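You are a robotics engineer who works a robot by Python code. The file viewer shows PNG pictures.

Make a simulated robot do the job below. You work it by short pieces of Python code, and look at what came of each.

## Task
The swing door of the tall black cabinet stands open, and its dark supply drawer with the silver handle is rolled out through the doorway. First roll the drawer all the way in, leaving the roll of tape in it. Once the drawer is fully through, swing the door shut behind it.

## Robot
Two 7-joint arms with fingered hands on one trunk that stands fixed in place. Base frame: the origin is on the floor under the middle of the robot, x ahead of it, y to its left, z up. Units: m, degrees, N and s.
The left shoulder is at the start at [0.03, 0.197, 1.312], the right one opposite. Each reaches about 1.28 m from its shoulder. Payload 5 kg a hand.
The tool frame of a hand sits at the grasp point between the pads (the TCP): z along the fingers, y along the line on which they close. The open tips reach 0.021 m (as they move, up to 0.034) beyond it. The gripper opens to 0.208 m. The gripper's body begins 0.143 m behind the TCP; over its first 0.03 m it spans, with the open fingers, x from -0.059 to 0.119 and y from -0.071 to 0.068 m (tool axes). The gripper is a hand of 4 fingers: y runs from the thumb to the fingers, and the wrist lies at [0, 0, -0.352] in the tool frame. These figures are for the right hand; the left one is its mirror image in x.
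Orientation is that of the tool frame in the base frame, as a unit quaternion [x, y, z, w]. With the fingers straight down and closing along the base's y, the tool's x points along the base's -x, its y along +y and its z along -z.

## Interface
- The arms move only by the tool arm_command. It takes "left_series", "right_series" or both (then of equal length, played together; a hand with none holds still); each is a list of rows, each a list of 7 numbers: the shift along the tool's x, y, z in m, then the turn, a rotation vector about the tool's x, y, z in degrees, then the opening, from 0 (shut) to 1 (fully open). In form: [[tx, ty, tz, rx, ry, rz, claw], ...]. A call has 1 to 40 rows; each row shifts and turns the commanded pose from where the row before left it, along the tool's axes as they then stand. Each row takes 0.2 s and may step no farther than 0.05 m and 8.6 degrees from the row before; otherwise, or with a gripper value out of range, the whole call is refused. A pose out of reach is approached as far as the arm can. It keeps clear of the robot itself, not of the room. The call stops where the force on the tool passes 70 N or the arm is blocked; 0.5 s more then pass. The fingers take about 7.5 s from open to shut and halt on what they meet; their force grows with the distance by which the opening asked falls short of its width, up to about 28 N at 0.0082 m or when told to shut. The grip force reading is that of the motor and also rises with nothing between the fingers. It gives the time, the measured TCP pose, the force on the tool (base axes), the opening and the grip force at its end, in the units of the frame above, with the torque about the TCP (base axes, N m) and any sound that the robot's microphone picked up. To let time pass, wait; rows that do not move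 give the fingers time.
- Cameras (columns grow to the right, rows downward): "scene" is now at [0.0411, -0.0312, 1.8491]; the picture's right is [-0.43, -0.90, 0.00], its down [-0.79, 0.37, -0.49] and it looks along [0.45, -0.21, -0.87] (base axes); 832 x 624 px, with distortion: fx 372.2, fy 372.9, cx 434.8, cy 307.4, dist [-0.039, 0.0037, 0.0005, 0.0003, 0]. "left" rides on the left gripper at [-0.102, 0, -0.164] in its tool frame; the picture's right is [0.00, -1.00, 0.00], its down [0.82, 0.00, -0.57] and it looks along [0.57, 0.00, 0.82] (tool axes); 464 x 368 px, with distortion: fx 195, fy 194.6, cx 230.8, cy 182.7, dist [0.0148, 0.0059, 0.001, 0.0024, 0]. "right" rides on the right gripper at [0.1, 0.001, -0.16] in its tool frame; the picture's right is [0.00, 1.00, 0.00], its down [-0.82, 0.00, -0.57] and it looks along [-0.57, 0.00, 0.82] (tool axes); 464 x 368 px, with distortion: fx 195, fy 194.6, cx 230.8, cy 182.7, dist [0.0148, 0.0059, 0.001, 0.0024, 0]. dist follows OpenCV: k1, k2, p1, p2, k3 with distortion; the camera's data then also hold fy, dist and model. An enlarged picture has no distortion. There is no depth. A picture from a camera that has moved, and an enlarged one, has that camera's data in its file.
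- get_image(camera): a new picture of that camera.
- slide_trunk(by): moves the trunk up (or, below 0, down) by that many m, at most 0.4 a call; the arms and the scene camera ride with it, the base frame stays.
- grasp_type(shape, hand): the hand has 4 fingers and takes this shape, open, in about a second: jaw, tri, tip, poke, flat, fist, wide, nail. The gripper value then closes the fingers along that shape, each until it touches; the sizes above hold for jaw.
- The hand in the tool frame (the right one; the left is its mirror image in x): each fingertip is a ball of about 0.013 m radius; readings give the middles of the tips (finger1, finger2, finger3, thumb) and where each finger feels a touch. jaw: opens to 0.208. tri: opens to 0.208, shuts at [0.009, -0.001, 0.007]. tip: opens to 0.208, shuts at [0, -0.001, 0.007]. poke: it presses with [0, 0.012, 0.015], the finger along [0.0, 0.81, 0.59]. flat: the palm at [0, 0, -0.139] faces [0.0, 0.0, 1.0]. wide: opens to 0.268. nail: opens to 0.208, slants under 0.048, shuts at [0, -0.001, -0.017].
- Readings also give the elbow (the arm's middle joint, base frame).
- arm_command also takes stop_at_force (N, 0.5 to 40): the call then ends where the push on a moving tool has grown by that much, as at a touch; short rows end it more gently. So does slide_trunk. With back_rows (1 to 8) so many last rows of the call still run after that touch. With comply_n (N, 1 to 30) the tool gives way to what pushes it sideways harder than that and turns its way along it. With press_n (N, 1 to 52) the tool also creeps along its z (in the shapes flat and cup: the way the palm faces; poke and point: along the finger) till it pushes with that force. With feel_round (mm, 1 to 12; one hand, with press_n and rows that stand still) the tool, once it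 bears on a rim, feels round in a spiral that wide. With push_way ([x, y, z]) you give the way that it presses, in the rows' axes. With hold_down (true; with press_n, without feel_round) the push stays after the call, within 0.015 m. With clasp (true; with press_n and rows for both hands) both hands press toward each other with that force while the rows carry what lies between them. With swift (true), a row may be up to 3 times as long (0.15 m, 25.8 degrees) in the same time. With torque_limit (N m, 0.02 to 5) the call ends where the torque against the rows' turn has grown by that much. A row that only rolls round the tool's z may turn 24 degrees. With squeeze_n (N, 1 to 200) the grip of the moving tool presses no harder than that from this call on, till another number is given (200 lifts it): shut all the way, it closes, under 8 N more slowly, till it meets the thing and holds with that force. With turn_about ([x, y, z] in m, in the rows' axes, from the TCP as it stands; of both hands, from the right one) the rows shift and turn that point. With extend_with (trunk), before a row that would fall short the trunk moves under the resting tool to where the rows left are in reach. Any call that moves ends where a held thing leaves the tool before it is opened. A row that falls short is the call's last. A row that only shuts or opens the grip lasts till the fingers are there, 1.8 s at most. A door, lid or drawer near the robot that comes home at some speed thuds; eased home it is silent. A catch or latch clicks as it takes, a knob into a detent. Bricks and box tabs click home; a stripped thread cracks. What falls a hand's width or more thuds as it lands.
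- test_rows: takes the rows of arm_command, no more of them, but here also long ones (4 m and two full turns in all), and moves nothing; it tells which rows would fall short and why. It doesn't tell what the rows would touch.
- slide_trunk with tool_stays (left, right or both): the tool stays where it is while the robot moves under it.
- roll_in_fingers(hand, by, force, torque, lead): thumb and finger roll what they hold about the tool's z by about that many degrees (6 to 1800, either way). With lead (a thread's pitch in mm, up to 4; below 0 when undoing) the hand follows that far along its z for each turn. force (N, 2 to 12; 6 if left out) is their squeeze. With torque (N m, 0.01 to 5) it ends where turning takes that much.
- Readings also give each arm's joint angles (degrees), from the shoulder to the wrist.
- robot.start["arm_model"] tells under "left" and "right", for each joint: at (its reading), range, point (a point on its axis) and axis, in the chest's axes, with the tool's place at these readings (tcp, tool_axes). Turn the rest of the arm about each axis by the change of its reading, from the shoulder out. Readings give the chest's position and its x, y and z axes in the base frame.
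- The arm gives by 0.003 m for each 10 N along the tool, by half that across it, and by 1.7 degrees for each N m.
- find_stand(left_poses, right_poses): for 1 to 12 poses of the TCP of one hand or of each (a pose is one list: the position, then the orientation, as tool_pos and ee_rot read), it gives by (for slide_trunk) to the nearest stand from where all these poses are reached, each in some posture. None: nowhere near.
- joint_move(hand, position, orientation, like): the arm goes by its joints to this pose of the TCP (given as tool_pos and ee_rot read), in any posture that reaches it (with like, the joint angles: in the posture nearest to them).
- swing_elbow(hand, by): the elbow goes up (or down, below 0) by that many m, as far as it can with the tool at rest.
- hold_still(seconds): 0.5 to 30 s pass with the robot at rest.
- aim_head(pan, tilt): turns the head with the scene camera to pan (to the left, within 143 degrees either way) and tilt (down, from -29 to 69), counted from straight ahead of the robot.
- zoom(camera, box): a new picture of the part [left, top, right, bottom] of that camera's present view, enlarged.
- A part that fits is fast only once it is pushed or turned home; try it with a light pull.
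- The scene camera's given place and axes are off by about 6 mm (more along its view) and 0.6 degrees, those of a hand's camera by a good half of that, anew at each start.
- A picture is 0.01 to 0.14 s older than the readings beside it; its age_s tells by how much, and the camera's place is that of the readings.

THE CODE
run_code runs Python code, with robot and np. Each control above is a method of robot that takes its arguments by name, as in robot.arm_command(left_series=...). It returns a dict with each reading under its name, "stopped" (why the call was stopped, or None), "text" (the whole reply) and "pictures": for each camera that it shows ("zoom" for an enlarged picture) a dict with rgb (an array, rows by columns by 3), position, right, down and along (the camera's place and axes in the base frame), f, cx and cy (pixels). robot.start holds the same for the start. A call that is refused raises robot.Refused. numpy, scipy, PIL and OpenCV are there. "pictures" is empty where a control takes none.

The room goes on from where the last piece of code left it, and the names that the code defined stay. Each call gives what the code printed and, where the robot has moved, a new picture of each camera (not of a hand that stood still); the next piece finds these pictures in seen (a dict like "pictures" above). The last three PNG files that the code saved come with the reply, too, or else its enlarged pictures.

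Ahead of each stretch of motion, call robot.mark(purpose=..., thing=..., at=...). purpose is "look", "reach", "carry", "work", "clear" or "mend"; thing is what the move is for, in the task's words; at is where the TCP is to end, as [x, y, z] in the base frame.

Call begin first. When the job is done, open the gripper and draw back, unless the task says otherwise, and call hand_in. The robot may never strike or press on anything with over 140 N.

Request:
begin()

```text
The code runs in /workdir/runs/start0.
t: 0.0
left_tool_pos: [0.7288, 0.1916, 1.1226]
left_ee_rot: [-0.001, 1.0, 0.0, -0.001]
left_wrist_force: [-0.1, 0.7, 0.3]
left_wrist_torque: [0.01, -0.03, 0.0]
left_grip_width: 0.2076
left_finger_force: 0.0
left_shape: jaw
left_fingertips: [[-0.0376, 0.1165, 0.0084], [0.0001, 0.1167, 0.0087], [0.0365, 0.1173, 0.0077], [-0.0009, -0.1203, 0.0051]]
left_joint angles: [-7.9, 34.4, -4.1, 90.0, -20.8, 58.8, 105.8]
left_elbow: [0.3328, 0.2874, 1.6735]
right_tool_pos: [0.7486, -0.4604, 1.0855]
right_ee_rot: [0.0, 1.0, 0.001, 0.0]
right_wrist_force: [-0.7, 0.3, -0.3]
right_wrist_torque: [0.0, -0.03, 0.0]
right_grip_width: 0.2077
right_finger_force: 0.1
right_shape: jaw
right_fingertips: [[0.0364, 0.116, 0.0093], [0.0, 0.1156, 0.0092], [-0.0372, 0.1158, 0.0099], [-0.0002, -0.1189, 0.0063]]
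right_joint angles: [8.6, 37.1, -11.4, 77.9, -14.1, 59.9, -101.0]
right_elbow: [0.3479, -0.3717, 1.6266]
trunk travel left (down, up): [-0.164, 0.326]
chest position: [0.0062, -0.0003, 1.3097]
chest axes: [[1.0, -0.0002, -0.0044], [0.0002, 1.0, 0.0007], [0.0044, -0.0007, 1.0]]
head pan, tilt: [-25.4, 60.1]
at 0 s; pictures: scene, right, left
```

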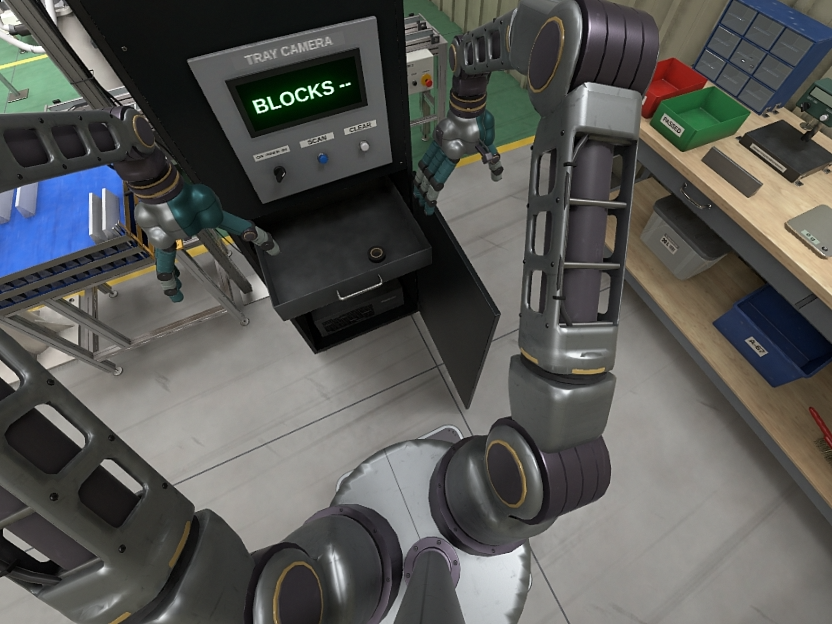

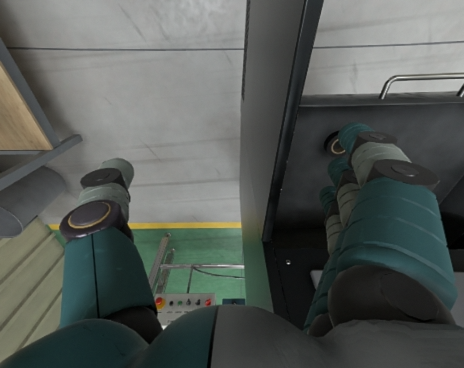

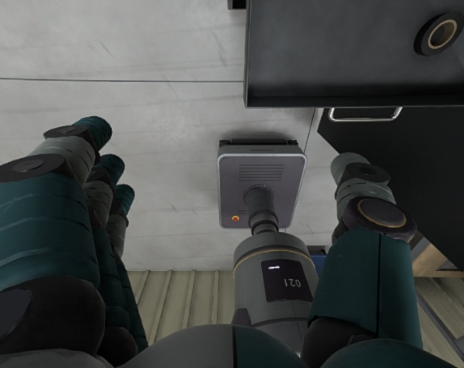

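```python
import numpy as np, cv2
from PIL import Image
S=robot.start
print(S.keys())
for k,p in S['pictures'].items():
    print(k,{a:(b if a!='rgb' else b.shape) for a,b in p.items()})
print(S['arm_model'])
z1=robot.zoom(camera='scene',box=[230,160,530,420])
z2=robot.zoom(camera='scene',box=[380,160,530,420])
for z in (z1,z2):
    print({a:(b if a!='rgb' else b.shape) for a,b in z['pictures']['zoom'].items()})
```

```text
dict_keys(['stopped', 'text', 't', 'left_tool_pos', 'left_ee_rot', 'left_wrist_force', 'left_wrist_torque', 'left_grip_width', 'left_finger_force', 'left_shape', 'left_fingertips', 'left_joint angles', 'left_elbow', 'right_tool_pos', 'right_ee_rot', 'right_wrist_force', 'right_wrist_torque', 'right_grip_width', 'right_finger_force', 'right_shape', 'right_fingertips', 'right_joint angles', 'right_elbow', 'trunk travel left (down, up)', 'chest position', 'chest axes', 'head pan, tilt', 'pictures', 'arm_model'])
scene {'position': array([ 0.0411, -0.0312,  1.8491]), 'right': array([-0.4296, -0.903 ,  0.0012]), 'down': array([-0.7852,  0.3729, -0.4943]), 'along': array([ 0.4459, -0.2133, -0.8693]), 'f': 372.2, 'cx': 434.8, 'cy': 307.4, 'fy': 372.9, 'dist': array([-0.039 ,  0.0037,  0.0005,  0.0003,  0.    ]), 'model': 'radial', 'age_s': 0.034, 'rgb': (624, 832, 3)}
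right {'position': array([ 0.6482, -0.4602,  1.2458]), 'right': array([4.9e-03, 1.0e+00, 9.0e-04]), 'down': array([ 0.8216, -0.0046,  0.5702]), 'along': array([ 0.5702, -0.0021, -0.8216]), 'f': 195.0, 'cx': 230.8, 'cy': 182.7, 'fy': 194.6, 'dist': array([0.0148, 0.0059, 0.001 , 0.0024, 0.    ]), 'model': 'radial', 'age_s': 0.043, 'rgb': (368, 464, 3)}
left {'position': array([0.8297, 0.1922, 1.2862]), 'right': array([ 0.004 , -1.    , -0.0021]), 'down': array([-0.8201, -0.0044,  0.5722]), 'along': array([-5.722e-01, -7.000e-04, -8.201e-01]), 'f': 195.0, 'cx': 230.8, 'cy': 182.7, 'fy': 194.6, 'dist': array([0.0148, 0.0059, 0.001 , 0.0024, 0.    ]), 'model': 'radial', 'age_s': 0.04, 'rgb': (368, 464, 3)}
{'left': {'at': [-7.92, 34.41, -4.11, 90.05, -20.81, 58.77, 105.82], 'range': [[-129.0, 129.0], [-84.0, 118.0], [-147.0, 147.0], [2.0, 147.0], [-164.0, 164.0], [-115.0, 115.0], [-172.0, 172.0]], 'point': [[0.0249, 0.1367, -0.1655], [0.0242, 0.1979, 0.0017], [0.104, 0.228, 0.1171], [0.3259, 0.2884, 0.3643], [0.4667, 0.2644, 0.3266], [0.715, 0.1942, 0.1729], [0.7155, 0.1942, 0.1029]], 'axis': [[-0.0042, 0.3436, 0.9391], [0.1393, 0.9302, -0.3397], [-0.5562, -0.2103, -0.804], [0.0803, 0.9493, -0.3039], [-0.8267, 0.2338, 0.5118], [0.2729, 0.962, 0.0014], [-0.0079, 0.0008, 1.0]], 'slides': [False, False, False, False, False, False, False], 'tcp': [0.7178, 0.1939, -0.1792], 'tool_axes': [[-1.0, 0.0003, -0.0079], [0.0003, 1.0, -0.0008], [0.0079, -0.0008, -1.0]]}, 'right': {'at': [8.63, 37.12, -11.44, 77.89, -14.07, 59.95, -100.98], 'range': [[-129.0, 129.0], [-84.0, 118.0], [-147.0, 147.0], [2.0, 147.0], [-164.0, 164.0], [-115.0, 115.0], [-172.0, 172.0]], 'point': [[0.0249, -0.135, -0.1653], [0.0242, -0.1959, 0.002], [0.1093, -0.2473, 0.1054], [0.3402, -0.3711, 0.3184], [0.4791, -0.4087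, 0.285], [0.7355, -0.4583, 0.1367], [0.736, -0.4583, 0.0667]], 'axis': [[0.0042, 0.3422, -0.9396], [0.1486, 0.929, 0.339], [0.5934, -0.358, 0.7209], [0.3025, 0.9292, 0.2124], [0.8538, -0.1651, -0.4938], [0.1904, 0.9817, 0.001], [0.0081, -0.0006, -1.0]], 'slides': [False, False, False, False, False, False, False], 'tcp': [0.7383, -0.4585, -0.2154], 'tool_axes': [[-1.0, 0.0001, -0.0081], [0.0001, 1.0, -0.0006], [0.0081, -0.0006, -1.0]]}}
{'position': array([ 0.0411, -0.0312,  1.8491]), 'right': array([-0.4296, -0.903 ,  0.0012]), 'down': array([-0.7852,  0.3729, -0.4943]), 'along': array([ 0.4459, -0.2133, -0.8693]), 'f': 884.2, 'cx': 549.7, 'cy': 356.2, 'age_s': 0.034, 'rgb': (627, 832, 3)}
{'position': array([ 0.0411, -0.0312,  1.8491]), 'right': array([-0.4296, -0.903 ,  0.0012]), 'down': array([-0.7852,  0.3729, -0.4943]), 'along': array([ 0.4459, -0.2133, -0.8693]), 'f': 893.0, 'cx': 367.0, 'cy': 356.1, 'age_s': 0.034, 'rgb': (627, 832, 3)}
at 0 s; pictures: 002_zoom.png, 003_zoom.png
```

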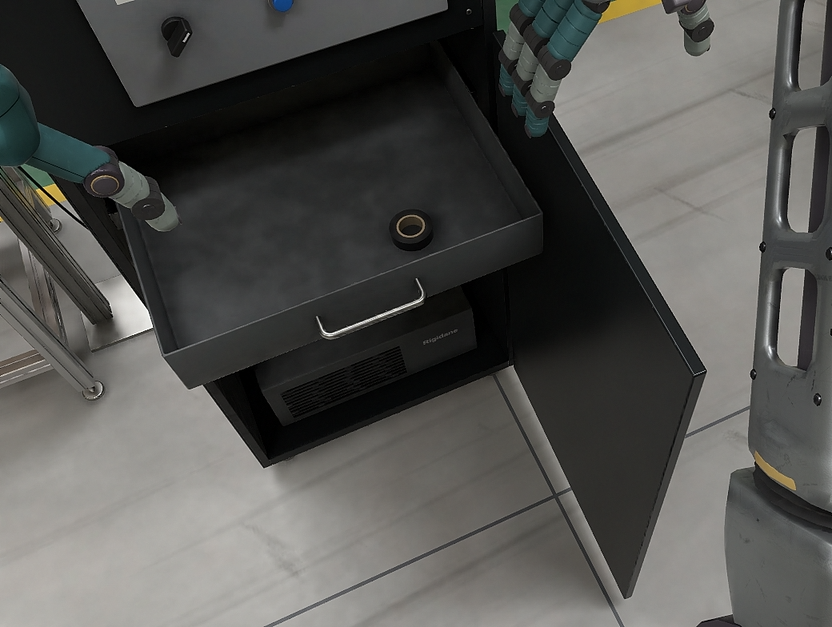

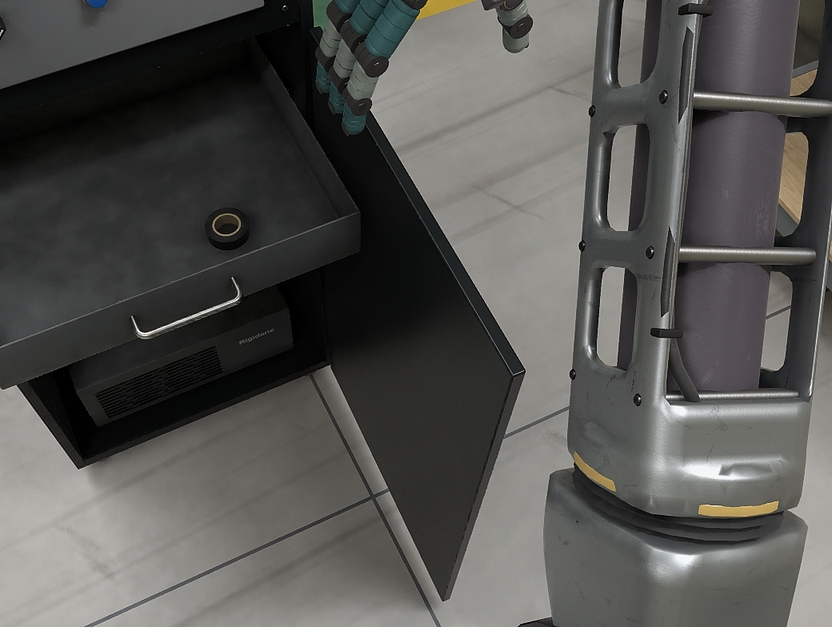

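```python
zl=robot.zoom(camera='left',box=[220,0,464,200])
zr=robot.zoom(camera='right',box=[220,0,464,200])
zr2=robot.zoom(camera='right',box=[200,150,400,320])
for z in (zl,zr,zr2):
    print({a:(b if a!='rgb' else b.shape) for a,b in z['pictures']['zoom'].items()})
def gam(p,name,g=0.55):
    im=(255*(p['rgb']/255.)**g).astype(np.uint8); Image.fromarray(im).save(name)
gam(zl['pictures']['zoom'],'a.png');gam(zr['pictures']['zoom'],'b.png');gam(zr2['pictures']['zoom'],'c.png')
```

```text
{'position': array([0.8297, 0.1922, 1.2862]), 'right': array([ 0.004 , -1.    , -0.0021]), 'down': array([-0.8201, -0.0044,  0.5722]), 'along': array([-5.722e-01, -7.000e-04, -8.201e-01]), 'f': 368.4, 'cx': 33.5, 'cy': 341.0, 'age_s': 0.04, 'rgb': (374, 464, 3)}
{'position': array([ 0.6482, -0.4602,  1.2458]), 'right': array([4.9e-03, 1.0e+00, 9.0e-04]), 'down': array([ 0.8216, -0.0046,  0.5702]), 'along': array([ 0.5702, -0.0021, -0.8216]), 'f': 368.4, 'cx': 33.5, 'cy': 341.0, 'age_s': 0.043, 'rgb': (374, 464, 3)}
{'position': array([ 0.6482, -0.4602,  1.2458]), 'right': array([4.9e-03, 1.0e+00, 9.0e-04]), 'down': array([ 0.8216, -0.0046,  0.5702]), 'along': array([ 0.5702, -0.0021, -0.8216]), 'f': 431.5, 'cx': 82.6, 'cy': 72.4, 'age_s': 0.043, 'rgb': (374, 464, 3)}
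at 0 s; pictures: a.png, b.png, c.png
```

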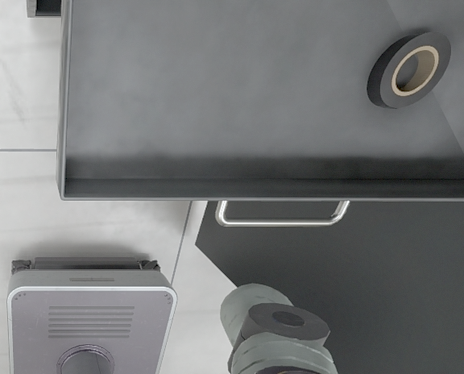

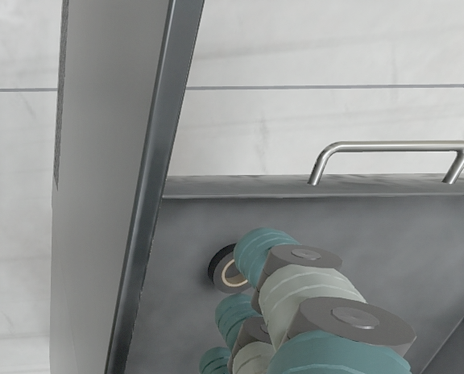

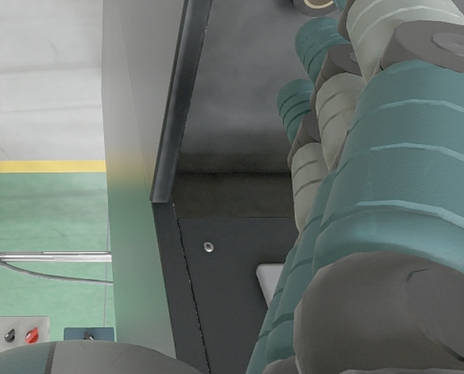

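```python
def ray(p,u,v):
    x=(u-p['cx'])/p['f']; y=(v-p['cy'])/p.get('fy',p['f'])
    if 'dist' in p:
        K=np.array([[p['f'],0,p['cx']],[0,p['fy'],p['cy']],[0,0,1]])
        x,y=cv2.undistortPoints(np.array([[[u,v]]],float),K,p['dist'])[0,0]
    d=p['right']*x+p['down']*y+p['along']
    return np.array(p['position']),d/np.linalg.norm(d)
def tri(*obs):
    A=np.zeros((3,3));b=np.zeros(3);R=[ray(*o) for o in obs]
    for o,d in R:
        M=np.eye(3)-np.outer(d,d);A+=M;b+=M@o
    X=np.linalg.solve(A,b)
    return X.round(4),[round(float(np.linalg.norm(np.cross(X-o,d))),4) for o,d in R]
def onplane(p,u,v,ax,val):
    o,d=ray(p,u,v);return (o+d*(val-o[ax])/d[ax]).round(4)
def proj(p,X):
    d=np.array(X)-p['position'];c=np.array([d@p['right'],d@p['down'],d@p['along']])
    if 'dist' in p:
        K=np.array([[p['f'],0,p['cx']],[0,p['fy'],p['cy']],[0,0,1]])
        return cv2.projectPoints(c[None],np.zeros(3),np.zeros(3),K,p['dist'])[0].ravel()
    return np.array([p['cx']+p['f']*c[0]/c[2],p['cy']+p['f']*c[1]/c[2]])
Z1=z1['pictures']['zoom'];ZL=zl['pictures']['zoom'];ZR=zr['pictures']['zoom'];ZR2=zr2['pictures']['zoom']
print('drawer TL',tri((Z1,163,355),(ZL,62,198)))
print('bar L',tri((Z1,327,336),(ZL,222,222)))
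print('bar R',tri((Z1,423,299),(ZL,338,221),(ZR,328,148)))
print('mount R',tri((Z1,418,281),(ZR,312,183)))
print('mount L',tri((Z1,318,318),(ZR,449,181)))
print('tape',tri((Z1,411,225),(ZL,414,70),(ZR,236,271)))
print('door bottom free',tri((Z1,624,597),(ZL,195,243)))
print('door hinge top',tri((Z1,497,33),(ZR2,161,201)))
za=robot.zoom(camera='scene',box=[360,150,460,240])
zb=robot.zoom(camera='scene',box=[440,270,540,420])
zc=robot.zoom(camera='scene',box=[220,180,340,360])
for z,n in ((za,'a'),(zb,'b'),(zc,'c')): gam(z['pictures']['zoom'],n+'.png',0.5)
```

```text
drawer TL (array([0.7352, 0.1653, 0.8994]), [0.0015, 0.0015])
bar L (array([ 0.7004, -0.0246,  0.8597]), [0.0002, 0.0002])
bar R (array([ 0.702 , -0.1663,  0.8465]), [0.0087, 0.0038, 0.0074])
mount R (array([ 0.7375, -0.1681,  0.8406]), [0.0059, 0.0059])
mount L (array([ 0.7376, -0.0252,  0.8401]), [0.0072, 0.0072])
tape (array([ 0.8468, -0.1991,  0.8159]), [0.01, 0.0039, 0.0076])
door bottom free (array([ 0.3881, -0.3617,  0.063 ]), [0.0036, 0.0036])
door hinge top (array([ 0.966 , -0.3926,  1.0005]), [0.0066, 0.0066])
at 0 s; pictures: a.png, b.png, c.png
```

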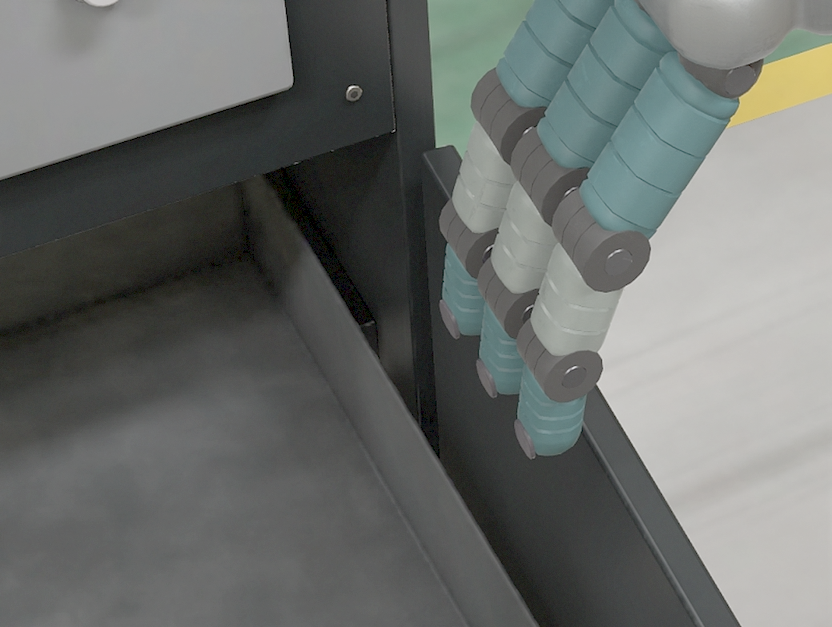

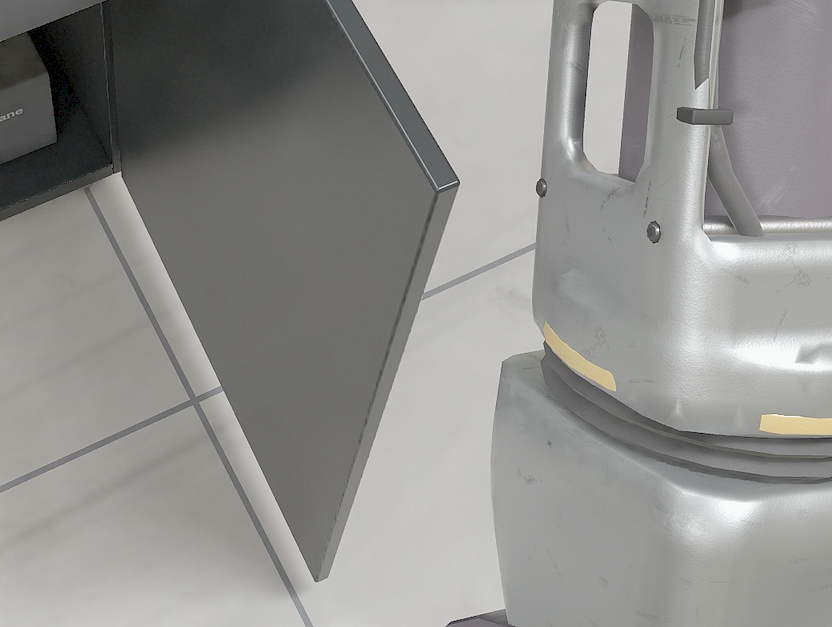

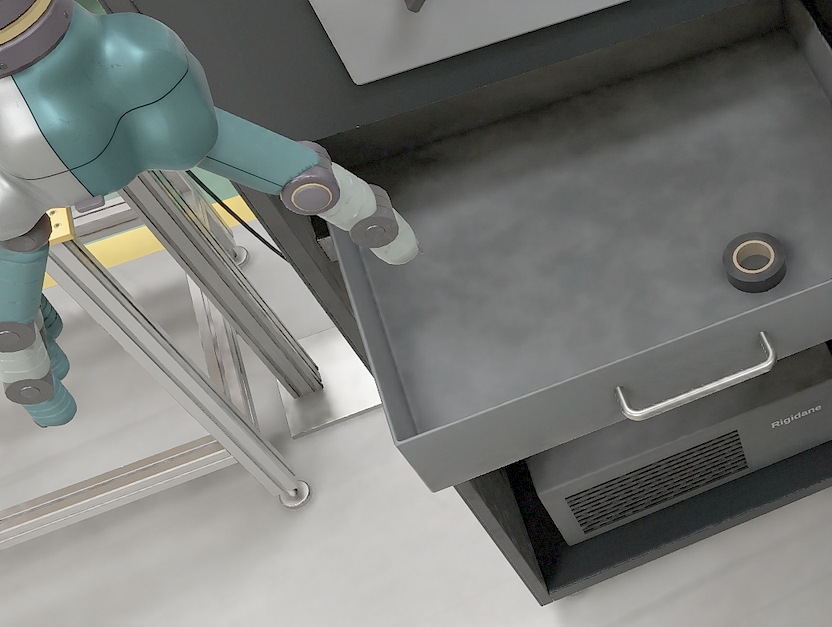

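```python
ZA,ZB,ZC=[z['pictures']['zoom'] for z in (za,zb,zc)]
for zt in (0.98,0.99,1.0,1.01):
    print(zt,'free top in',onplane(ZB,437,192,2,zt),'out',onplane(ZB,459,183,2,zt),'hinge in',onplane(ZA,423,153,2,zt),'out',onplane(ZA,455,146,2,zt))
for zb_ in (0.04,0.06,0.08,0.1):
    print(zb_,'free bot in',onplane(ZB,315,582,2,zb_),'out',onplane(ZB,327,578,2,zb_),'hinge bot',onplane(ZB,121,173,2,zb_),'cab BL',onplane(ZC,542,605,2,zb_))
for zt in (0.885,0.9):
    print('drawer',onplane(Z1,163,355,2,zt),onplane(Z1,541,212,2,zt), 'side', onplane(ZA,263,177,2,zt), onplane(ZC,326,222,2,zt))
print('drawer bottom',onplane(Z1,189,388,0,0.737),onplane(Z1,543,252,0,0.737))
for xf in (0.96,0.97,0.98):
    print(xf,'lintel',onplane(ZA,394,131,0,xf),onplane(ZA,0,257,0,xf),onplane(ZC,358,126,0,xf),'screw',onplane(ZA,353,93,0,xf))
print('screw',tri((ZA,353,93),(ZR2,209,246)))
print('panel corner',tri((ZA,292,87),(ZR2,258,268)))
print('lintel corner',tri((ZA,394,131),(ZR2,177,218)))
print('door hinge in',tri((ZA,423,153),(ZR2,171,201)),tri((ZA,455,146),(ZR2,151,201)))
print('drawer back floor corner',onplane(ZA,247,255,2,0.80))
print('cab BL',tri((ZC,542,605),(ZL,28,16)))
for u,v in ((151,201),(171,201),(184,0),(211,0)): print(onplane(ZR2,u,v,2,1.0))
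for u,v in ((176,0),(204,0)): print(onplane(ZR,u,v,2,1.0))
print('door outer stuff',onplane(ZR,56,190,1,-0.385),onplane(ZR,62,0,1,-0.385),onplane(ZR,50,370,2,0.06),onplane(ZR,56,190,2,0.06))
```

```text
0.98 free top in [ 0.3942 -0.3783  0.98  ] out [ 0.3939 -0.3943  0.98  ] hinge in [ 1.0021 -0.3993  0.98  ] out [ 1.     -0.4156  0.98  ]
0.99 free top in [ 0.3902 -0.3743  0.99  ] out [ 0.3898 -0.3901  0.99  ] hinge in [ 0.9911 -0.3951  0.99  ] out [ 0.9889 -0.4112  0.99  ]
1.0 free top in [ 0.3861 -0.3703  1.    ] out [ 0.3858 -0.3859  1.    ] hinge in [ 0.98   -0.3909  1.    ] out [ 0.9779 -0.4068  1.    ]
1.01 free top in [ 0.382  -0.3663  1.01  ] out [ 0.3817 -0.3817  1.01  ] hinge in [ 0.969  -0.3866  1.01  ] out [ 0.9669 -0.4024  1.01  ]
0.04 free bot in [ 0.3906 -0.3676  0.04  ] out [ 0.3887 -0.3824  0.04  ] hinge bot [ 0.982  -0.3875  0.04  ] cab BL [0.9846 0.2118 0.04  ]
0.06 free bot in [ 0.3867 -0.3639  0.06  ] out [ 0.3848 -0.3785  0.06  ] hinge bot [ 0.9716 -0.3835  0.06  ] cab BL [0.9742 0.2091 0.06  ]
0.08 free bot in [ 0.3828 -0.3602  0.08  ] out [ 0.381  -0.3746  0.08  ] hinge bot [ 0.9612 -0.3796  0.08  ] cab BL [0.9638 0.2065 0.08  ]
0.1 free bot in [ 0.379  -0.3565  0.1   ] out [ 0.3771 -0.3707  0.1   ] hinge bot [ 0.9508 -0.3757  0.1   ] cab BL [0.9533 0.2038 0.1   ]
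drawer [0.7453 0.1697 0.885 ] [ 0.7479 -0.3554  0.885 ] side [ 1.1271 -0.3534  0.885 ] [1.0178 0.1731 0.885 ]
drawer [0.7343 0.1666 0.9   ] [ 0.7369 -0.3504  0.9   ] side [ 1.1102 -0.3484  0.9   ] [1.0026 0.1699 0.9   ]
drawer bottom [0.737  0.1665 0.8074] [ 0.737  -0.3529  0.8071]
0.96 lintel [ 0.96   -0.3696  1.0356] [ 0.96   -0.1773  1.0354] [0.96   0.0947 1.0346] screw [ 0.96   -0.3513  1.0632]
0.97 lintel [ 0.97   -0.3732  1.0268] [ 0.97   -0.1789  1.0266] [0.97   0.0961 1.0258] screw [ 0.97   -0.3547  1.0546]
0.98 lintel [ 0.98   -0.3769  1.0179] [ 0.98   -0.1804  1.0177] [0.98   0.0975 1.0169] screw [ 0.98   -0.3582  1.0461]
screw (array([ 0.9786, -0.3575,  1.0377]), [0.0075, 0.0075])
panel corner (array([ 0.9706, -0.3258,  1.0602]), [0.0057, 0.0057])
lintel corner (array([ 0.9819, -0.378 ,  1.007 ]), [0.007, 0.007])
door hinge in (array([ 0.9622, -0.385 ,  1.0053]), [0.0081, 0.0081]) (array([ 0.964 , -0.4021,  1.0028]), [0.0073, 0.0073])
drawer back floor corner [ 1.1662 -0.3492  0.8   ]
cab BL (array([0.9686, 0.2083, 0.0703]), [0.0006, 0.0006])
[ 0.956  -0.4017  1.    ]
[ 0.9561 -0.3842  1.    ]
[ 0.7644 -0.3976  1.    ]
[ 0.7645 -0.3808  1.    ]
[ 0.6139 -0.3893  1.    ]
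[ 0.6139 -0.3755  1.    ]
door outer stuff [ 0.937  -0.385  -0.0581] [ 0.4686 -0.385  -0.0302] [ 1.6178 -0.3956  0.06  ] [ 0.9109 -0.3918  0.06  ]
at 0 s; pictures: none, as the robot has not moved
```

```python
zd=robot.zoom(camera='right',box=[210,0,330,110])
ze=robot.zoom(camera='left',box=[290,90,464,300])
zf=robot.zoom(camera='scene',box=[300,240,420,320])
for z,n in ((zd,'a'),(ze,'b'),(zf,'c')): gam(z['pictures']['zoom'],n+'.png',0.6)
```

```text
at 0 s; pictures: a.png, b.png, c.png
```

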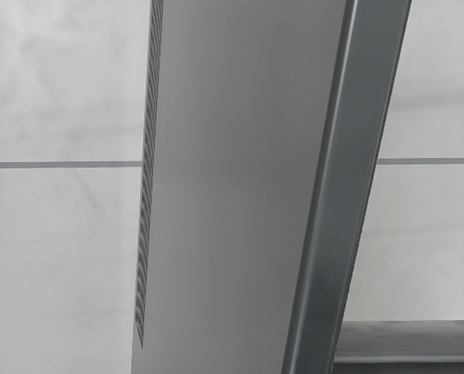

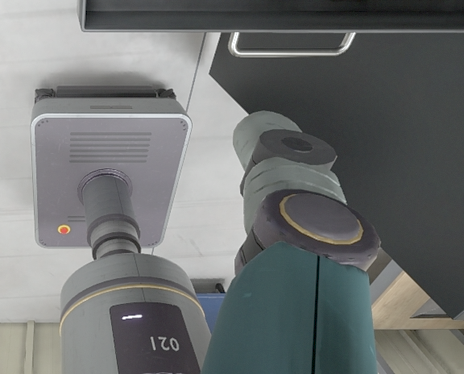

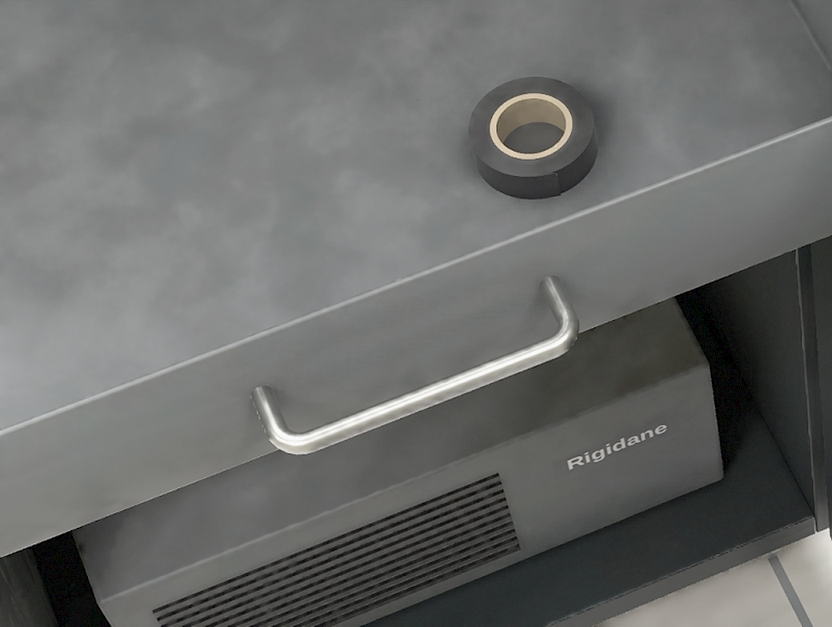

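```python
from scipy.spatial.transform import Rotation as Rot, Slerp
print('rail end R',onplane(ZA,376,322,1,-0.373),onplane(ZA,376,322,1,-0.368),'rail end L',onplane(ZC,317,240,1,0.187))
SC=S['pictures']['scene']
print('bench',[onplane(SC,u,v,2,z) for u,v in ((640,150),(830,290)) for z in (0.75,0.9)])
print('conveyor',[onplane(SC,u,v,2,z) for u,v in ((150,258),(0,310)) for z in (0.75,0.9)])
def pose(r,h): return np.array(r[h+'_tool_pos']),Rot.from_quat(r[h+'_ee_rot'])
def ori(yaw,pitch,roll=0):
    # z along the fingers (yaw left of +x, pitch below level), y (thumb->fingers) up
    a,b=np.radians([yaw,pitch])
    z=np.array([np.cos(a)*np.cos(b),np.sin(a)*np.cos(b),-np.sin(b)])
    y=np.array([np.cos(a)*np.sin(b),np.sin(a)*np.sin(b),np.cos(b)])
    return Rot.from_matrix(np.c_[np.cross(y,z),y,z])*Rot.from_rotvec([0,0,np.radians(roll)])
def rows(p0,R0,path):
    out=[]
    for p,R,c in path:
        out.append([*map(float,R0.inv().apply(p-p0)),*map(float,np.degrees((R0.inv()*R).as_rotvec())),float(c)])
        p0,R0=p,R
    return out
def bez(P,t):
    P=[np.array(p,float) for p in P]
    while len(P)>1: P=[a*(1-t)+b*t for a,b in zip(P[:-1],P[1:])]
    return P[0]
def ease(t): t=np.clip(t,0,1); return t*t*(3-2*t)
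def boxdist(X,lo,hi): return np.linalg.norm(np.maximum(0,np.maximum(np.array(lo)-X,X-np.array(hi))),axis=-1)
def handpts(c,h):
    w=0.013+0.104*c; s=1 if h=='right' else -1
    P=[[x,w,0.02] for x in (-.037,0,.037)]+[[0,-w,0.02]]+[[x,max(w,0.06),-0.06] for x in (-.045,.045)]+[[0,-max(w,0.06),-0.06]]
    P+=[[x,y,z] for x in (-.05,.05) for y in (-.06,.06) for z in (-.143,-.22)]+[[s*0.115,0,-0.16]]
    return np.array(P)
def show(r,h):
    print({k:r[k] for k in r if k.startswith(h) or k in('t','stopped','chest position')})
pL,RL=pose(S,'left')
Rd=ori(0,30)
tipoff=np.array([0,0.016,0.008])
pre=np.array([0.737-0.013-0.03,0.055,0.853])-Rd.apply(tipoff)
print('pre',pre)
N=36
sl=Slerp([0,1],Rot.concatenate([RL,Rd]))
pathL=[]
for i in range(1,N+1):
    t=ease(i/N)
    p=bez([pL,[0.67,0.14,1.04],[0.62,0.055,pre[2]+0.01],pre],t)
    R=sl(ease(i/(N-3)))
    pathL.append((p,R,0.03))
    c=max(0.03,1-i*0.2/7.5)
    X=p+R.apply(handpts(c,'left'))
    if i%3==0: print(i,p.round(3),round(c,2),'drawer',(boxdist(X,[0.737,-0.353,0.805],[1.2,0.168,0.9]).min()-0.013).round(3),'handle',(boxdist(X,[0.695,-0.172,0.845],[0.74,-0.02,0.86]).min()-0.013).round(3),'maxx',X[:,0].max().round(3))
rowsL=rows(pL,RL,pathL)
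print(np.abs(np.array(rowsL)).max(0))
print(robot.test_rows(left_series=rowsL+rows(pre,Rd,[(pre+[0.36,0,0],Rd,0.03)]))['text'])
```

```text
rail end R [ 1.0202 -0.373   0.8648] [ 1.0059 -0.368   0.8792] rail end L [1.0064 0.187  0.878 ]
bench [array([ 0.9503, -1.5075,  0.75  ]), array([ 0.8262, -1.306 ,  0.9   ]), array([ 0.0526, -1.6362,  0.75  ]), array([ 0.051 , -1.4172,  0.9   ])]
conveyor [array([1.2586, 0.5765, 0.75  ]), array([1.0925, 0.4935, 0.9   ]), array([1.2609, 1.1026, 0.75  ]), array([1.0944, 0.9479, 0.9   ])]
pre [0.6790718  0.055      0.84314359]
3 [0.725 0.189 1.118] 0.92 drawer 0.183 handle 0.243 maxx 0.837
6 [0.716 0.18  1.103] 0.84 drawer 0.165 handle 0.225 maxx 0.818
9 [0.702 0.165 1.077] 0.76 drawer 0.139 handle 0.195 maxx 0.786
12 [0.687 0.147 1.042] 0.68 drawer 0.112 handle 0.16 maxx 0.756
15 [0.672 0.125 1.   ] 0.6 drawer 0.094 handle 0.126 maxx 0.745
18 [0.66  0.104 0.956] 0.52 drawer 0.069 handle 0.102 maxx 0.731
21 [0.653 0.085 0.915] 0.44 drawer 0.037 handle 0.091 maxx 0.718
24 [0.653 0.07  0.882] 0.36 drawer 0.018 handle 0.075 maxx 0.708
27 [0.659 0.061 0.86 ] 0.28 drawer 0.021 handle 0.044 maxx 0.703
30 [0.668 0.056 0.848] 0.2 drawer 0.021 handle 0.029 maxx 0.703
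33 [0.676 0.055 0.844] 0.12 drawer 0.018 handle 0.025 maxx 0.706
36 [0.679 0.055 0.843] 0.04 drawer 0.019 handle 0.025 maxx 0.705
[0.00472787 0.01414568 0.00998526 2.12554689 2.12979487 3.68041696
 0.03      ]
every row is in reach
left fingertips at the last pose, as now bent (base frame): [[1.102, 0.019, 0.943], [1.102, 0.056, 0.943], [1.102, 0.093, 0.943], [0.983, 0.056, 0.738]]
at 0 s; pictures: scene
```

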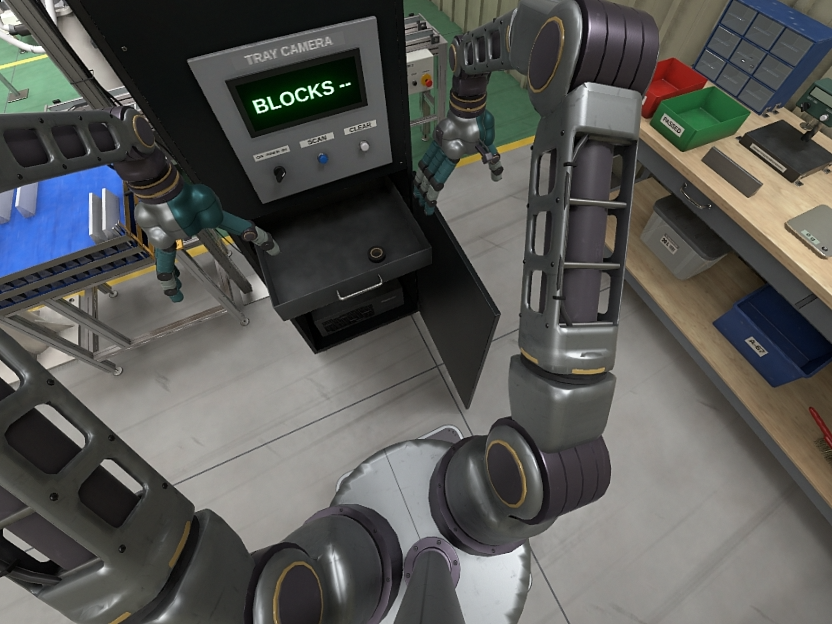

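```python
pre=np.array([0.675,0.055,0.843])
pathL=[]
for i in range(1,N+1):
    t=ease(i/N)
    pathL.append((bez([pL,[0.665,0.14,1.04],[0.61,0.055,pre[2]+0.01],pre],t),sl(ease(i/(N-3))),0.03))
robot.mark(purpose='reach',thing='supply drawer',at=pre.tolist())
r=robot.arm_command(left_series=rows(pL,RL,pathL))
print(r['text'])
```

```text
t: 8.5
left_tool_pos: [0.6725, 0.0571, 0.846]
left_ee_rot: [0.613, 0.61, 0.354, 0.356]
left_wrist_force: [0.5, -0.5, -0.1]
left_wrist_torque: [-0.03, -0.03, 0.01]
left_grip_width: 0.0067
left_finger_force: 0.1
left_shape: jaw
left_fingertips: [[-0.0366, 0.015, 0.0081], [-0.0006, 0.0159, 0.0075], [0.037, 0.0154, 0.0082], [0.0001, -0.0183, 0.0055]]
left_joint angles: [-11.7, 72.5, -5.4, 131.0, -164.1, 83.0, 170.1]
left_elbow: [0.4878, 0.1465, 1.4397]
right_tool_pos: [0.7484, -0.4604, 1.0857]
right_ee_rot: [0.0, 1.0, 0.001, -0.001]
right_wrist_force: [0.6, -0.4, -0.5]
right_wrist_torque: [-0.02, -0.02, -0.03]
right_grip_width: 0.2077
right_finger_force: 0.1
right_shape: jaw
right_fingertips: [[0.0364, 0.116, 0.0093], [0.0, 0.1156, 0.0092], [-0.0372, 0.1158, 0.0099], [-0.0002, -0.1189, 0.0063]]
right_joint angles: [8.6, 37.2, -11.4, 77.8, -14.1, 60.1, -100.9]
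right_elbow: [0.3485, -0.3712, 1.6263]
left joints allow a turn about the tool's z of: [170.0, 0.0]
trunk travel left (down, up): [-0.164, 0.326]
chest position: [0.0049, -0.0027, 1.3099]
chest axes: [[1.0, 0.0, -0.0042], [0.0, 1.0, 0.0014], [0.0042, -0.0014, 1.0]]
head pan, tilt: [-25.4, 60.1]
at 8 s; pictures: scene, left
```

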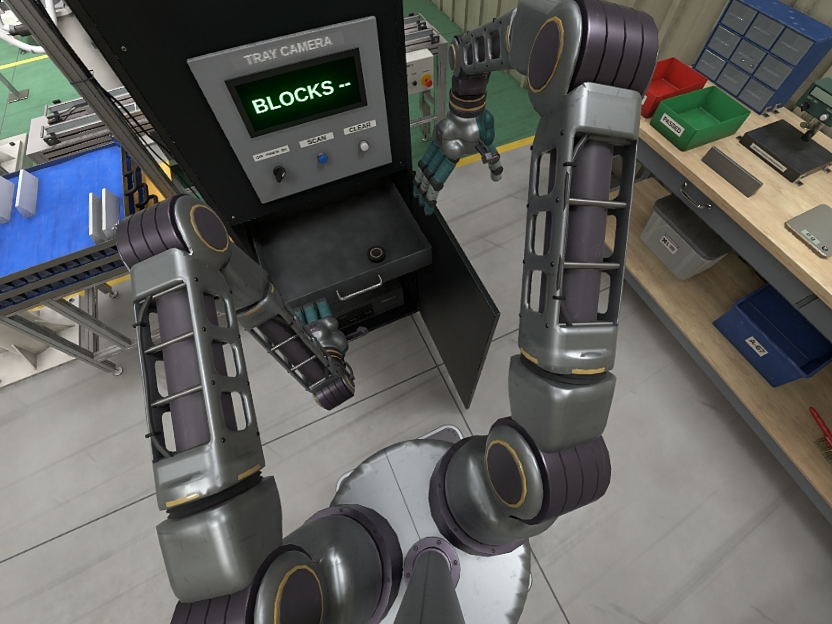

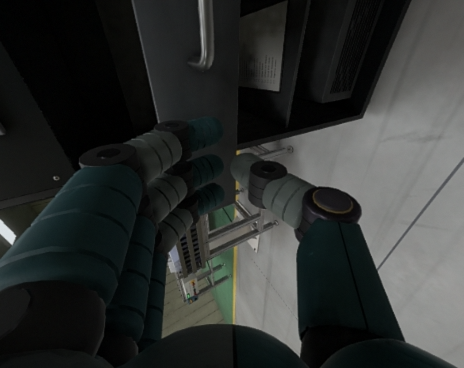

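```python
L1=seen['left']
print('top edge',onplane(L1,131,2,0,0.737),onplane(L1,157,120,0,0.737),'bottom',onplane(L1,240,2,0,0.737),onplane(L1,237,140,0,0.737))
print('mount L',tri((L1,192,64),(Z1,318,318)),'bar L',tri((L1,206,62),(Z1,327,336),(ZL,222,222)))
print('cab BL',tri((L1,363,118),(ZC,542,605),(ZL,28,16)))
p,R=pose(r,'left')
print(robot.test_rows(left_series=rows(p,R,[(np.array([0.6725+0.02*i,0.056,0.844]),Rd,0.03) for i in range(1,20)]))['text'])
gam(L1,'a.png',0.5)
```

```text
top edge [ 0.737  -0.0713  0.8938] [0.737  0.0149 0.8935] bottom [ 0.737  -0.0785  0.799 ] [0.737  0.0553 0.7982]
mount L (array([ 0.7396, -0.0272,  0.8497]), [0.0045, 0.0045]) bar L (array([ 0.7007, -0.0291,  0.854 ]), [0.0063, 0.0054, 0.0028])
cab BL (array([0.9754, 0.2059, 0.042 ]), [0.0094, 0.0089, 0.0049])
every row is in reach
left fingertips at the last pose, as now bent (base frame): [[1.067, 0.02, 0.851], [1.068, 0.057, 0.852], [1.067, 0.094, 0.851], [1.048, 0.057, 0.824]]
at 8 s; pictures: scene, a.png
```

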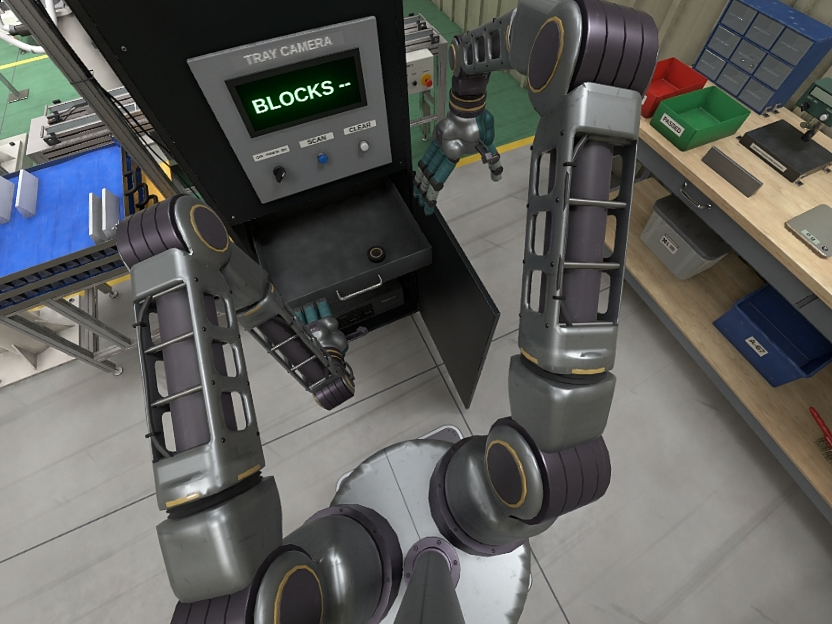

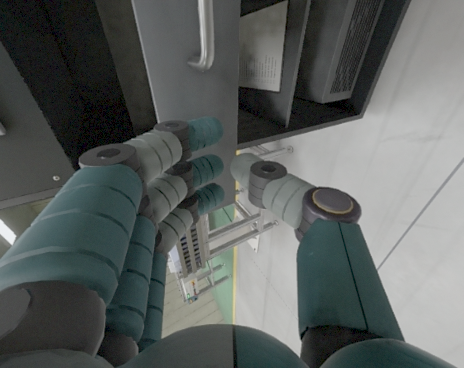

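```python
robot.mark(purpose='work',thing='supply drawer',at=[0.99,0.056,0.845])
n=28
path=[(p+(np.array([0.955,0.056,0.845])-p)*i/n,R,0.03) for i in range(1,n+1)]
r=robot.arm_command(left_series=rows(p,R,path),stop_at_force=22)
print(r['text'])
```

```text
t: 20.2
left_tool_pos: [0.9555, 0.0569, 0.843]
left_ee_rot: [0.612, 0.612, 0.356, 0.353]
left_wrist_force: [-3.2, -0.6, -1.0]
left_wrist_torque: [0.01, -0.03, 0.01]
left_grip_width: 0.007
left_finger_force: 0.1
left_shape: jaw
left_fingertips: [[-0.0375, 0.0165, 0.0084], [-0.0006, 0.0159, 0.0075], [0.0364, 0.0163, 0.0078], [0.0001, -0.0183, 0.0055]]
left_touch: [[-0.0374, 0.0222, 0.0193], [-0.0001, 0.0222, 0.0188], [0.0372, 0.0235, 0.0183], -]
left_joint angles: [-6.5, 73.0, -4.3, 93.4, -163.1, 48.0, 157.1]
left_elbow: [0.4963, 0.1849, 1.4208]
right_tool_pos: [0.7484, -0.4604, 1.0856]
right_ee_rot: [0.0, 1.0, 0.001, -0.001]
right_wrist_force: [0.2, 0.2, 0.6]
right_wrist_torque: [-0.04, 0.03, 0.04]
right_grip_width: 0.2077
right_finger_force: 0.0
right_shape: jaw
right_fingertips: [[0.0364, 0.116, 0.0093], [0.0, 0.1156, 0.0092], [-0.0372, 0.1158, 0.0099], [-0.0002, -0.1189, 0.0063]]
right_joint angles: [8.6, 37.1, -11.4, 77.9, -14.1, 60.0, -100.9]
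right_elbow: [0.3499, -0.3748, 1.628]
left joints allow a turn about the tool's z of: [340.0, -40.0]
trunk travel left (down, up): [-0.164, 0.326]
chest position: [0.0065, -0.0015, 1.3114]
chest axes: [[1.0, -0.0001, -0.0047], [0.0001, 1.0, 0.0014], [0.0047, -0.0014, 1.0]]
head pan, tilt: [-25.4, 60.1]
at 20 s; pictures: scene, left
```

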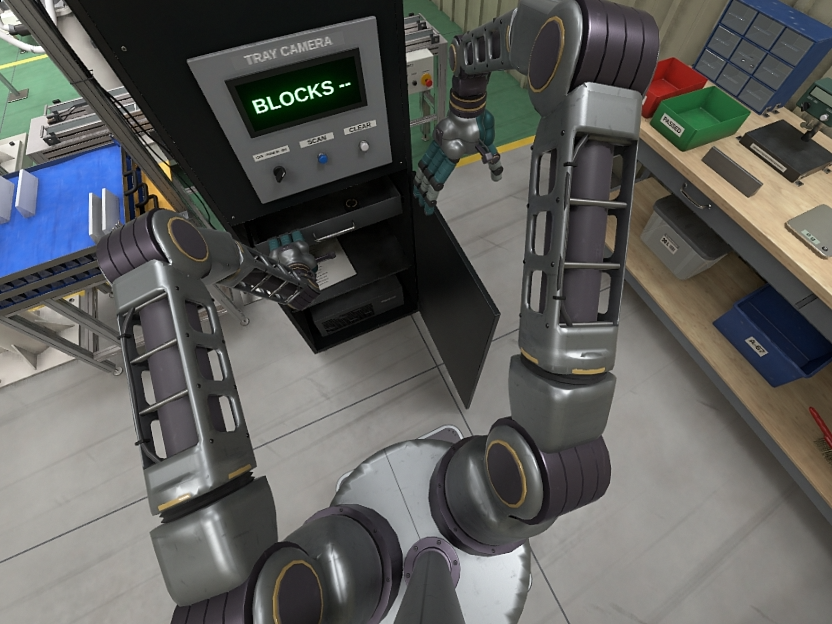

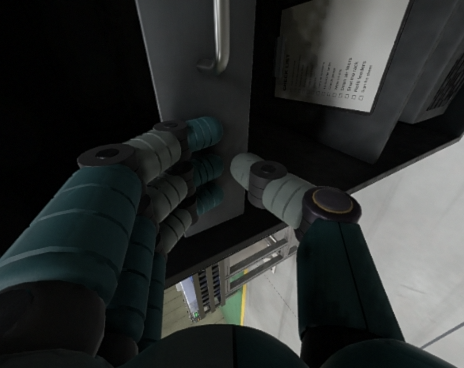

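```python
p,R=pose(r,'left')
robot.mark(purpose='work',thing='supply drawer',at=[1.0,0.057,0.843])
path=[(p+np.array([0.003*i,0,0]),R,0.03) for i in range(1,31)]
r=robot.arm_command(left_series=rows(p,R,path),stop_at_force=12)
print(r['text'])
zz=robot.zoom(camera='scene',box=[230,150,450,300]);gam(zz['pictures']['zoom'],'a.png',0.5)
```

```text
t: 23.0
left_tool_pos: [0.9795, 0.056, 0.8427]
left_ee_rot: [0.613, 0.611, 0.354, 0.355]
left_wrist_force: [-4.4, -0.3, -1.5]
left_wrist_torque: [0.05, -0.06, -0.03]
left_grip_width: 0.0071
left_finger_force: 0.0
left_shape: jaw
left_fingertips: [[-0.0375, 0.0165, 0.0084], [-0.0006, 0.0159, 0.0075], [0.0364, 0.0163, 0.0078], [0.0001, -0.0183, 0.0055]]
left_touch: [[-0.0369, 0.0223, 0.0187], [0.0005, 0.0222, 0.0191], [0.0374, 0.0216, 0.0189], -]
left_joint angles: [-1.0, 73.9, 2.5, 89.5, -163.0, 46.8, 149.2]
left_elbow: [0.5018, 0.2179, 1.3997]
right_tool_pos: [0.7484, -0.4606, 1.0856]
right_ee_rot: [0.0, 1.0, 0.001, -0.001]
right_wrist_force: [0.1, -0.4, -0.4]
right_wrist_torque: [0.01, -0.04, 0.01]
right_grip_width: 0.2077
right_finger_force: 0.0
right_shape: jaw
right_fingertips: [[0.0364, 0.116, 0.0093], [0.0, 0.1156, 0.0092], [-0.0372, 0.1158, 0.0099], [-0.0002, -0.1189, 0.0063]]
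right_joint angles: [8.6, 37.1, -11.4, 77.9, -14.1, 60.1, -100.9]
right_elbow: [0.3499, -0.3748, 1.628]
left joints allow a turn about the tool's z of: [350.0, -50.0]
trunk travel left (down, up): [-0.164, 0.326]
chest position: [0.0065, -0.0014, 1.3111]
chest axes: [[1.0, -0.0001, -0.0046], [0.0001, 1.0, 0.0013], [0.0046, -0.0013, 1.0]]
head pan, tilt: [-25.4, 60.1]
heard: thud
stopped in row 11 (left hand): the force on the tool changed by as much as was asked; the commanded pose now lies on the row's line, as far along as the tool got
at 23 s; pictures: scene, left, a.png
```

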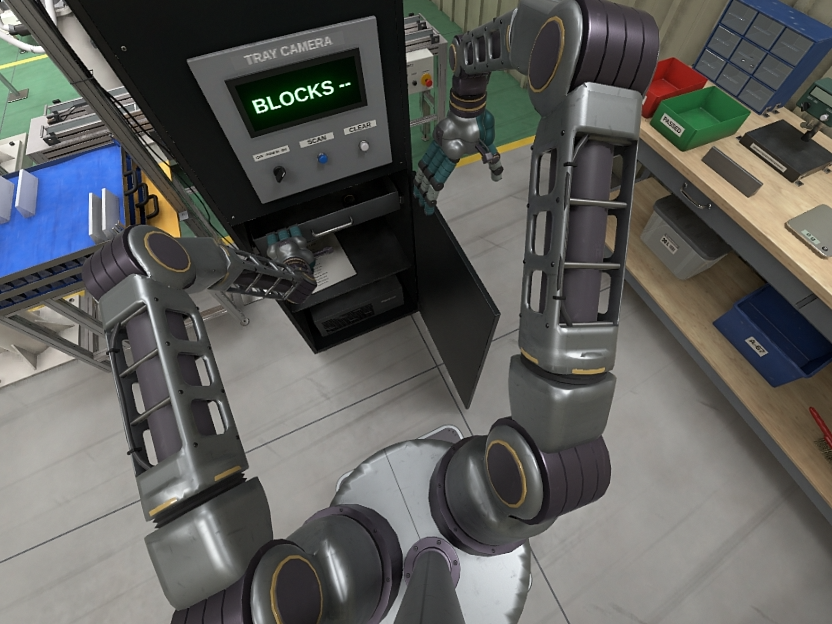

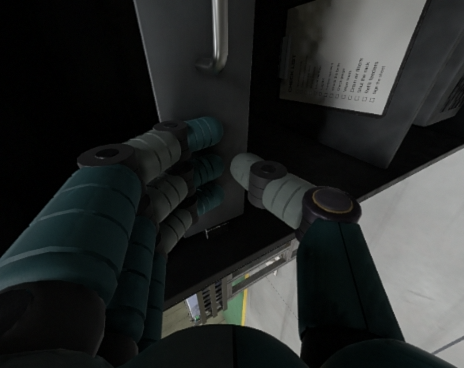

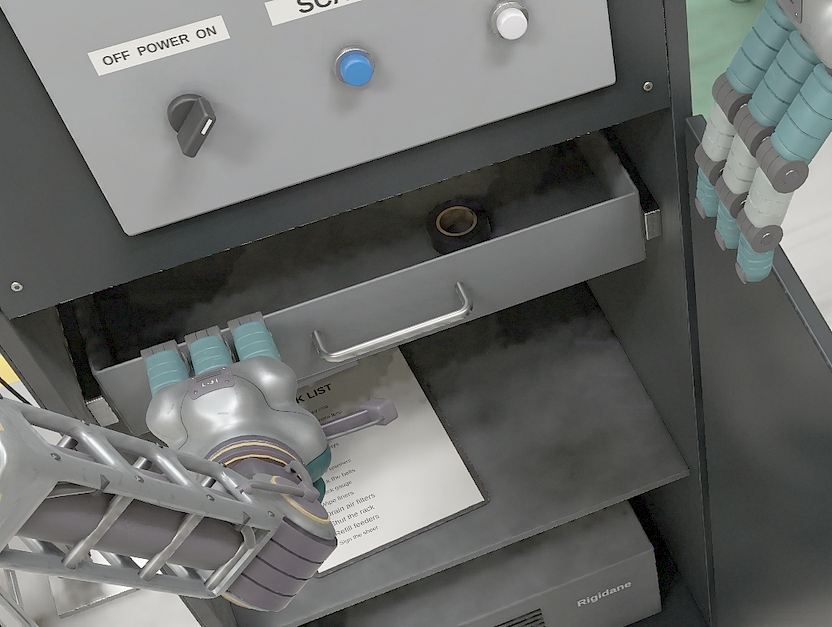

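```python
L3=seen['left'];ZZ=zz['pictures']['zoom']
for y in (0.2,0.208): print('left jamb outer edge',onplane(L3,165,308,1,y),onplane(L3,270,236,1,y),onplane(L3,463,145,1,y), onplane(L1,363,118,1,y),onplane(L1,238,149,1,y),onplane(L1,15,232,1,y))
print('drawer front TL/TR',onplane(ZZ,96,373,2,0.898),onplane(ZZ,638,192,2,0.898),' before',onplane(Z1,163,355,2,0.898),onplane(Z1,541,212,2,0.898))
print('handle bar',onplane(ZZ,330,357,2,0.852),onplane(ZZ,465,314,2,0.852),'before',onplane(Z1,327,336,2,0.852),onplane(Z1,423,299,2,0.852))
print('rail ends',onplane(ZZ,646,215,1,-0.353),onplane(ZZ,104,398,1,0.168))
zq=robot.zoom(camera='left',box=[130,170,330,330]);gam(zq['pictures']['zoom'],'a.png',0.45)
zq2=robot.zoom(camera='scene',box=[370,165,430,225]);gam(zq2['pictures']['zoom'],'b.png',0.45)
zq3=robot.zoom(camera='right',box=[230,120,464,330]);gam(zq3['pictures']['zoom'],'c.png',0.45)
```

```text
left jamb outer edge [0.9635 0.2    0.9371] [0.9847 0.2    0.7667] [0.9765 0.2    0.0581] [0.9774 0.2    0.0296] [0.9766 0.2    0.6446] [0.886  0.2    1.1162]
left jamb outer edge [0.9676 0.208  0.9376] [0.9895 0.208  0.7616] [0.981 0.208 0.03 ] [9.921e-01 2.080e-01 3.000e-04] [0.9912 0.208  0.6353] [0.8977 0.208  1.1223]
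drawer front TL/TR [1.0168 0.1669 0.898 ] [ 1.0183 -0.3514  0.898 ]  before [0.7358 0.167  0.898 ] [ 0.7383 -0.351   0.898 ]
handle bar [ 0.9897 -0.0245  0.852 ] [ 0.986  -0.1556  0.852 ] before [ 0.7056 -0.0247  0.852 ] [ 0.7057 -0.1598  0.852 ]
rail ends [ 1.0062 -0.353   0.8784] [0.9931 0.168  0.8905]
at 23 s; pictures: a.png, b.png, c.png
```

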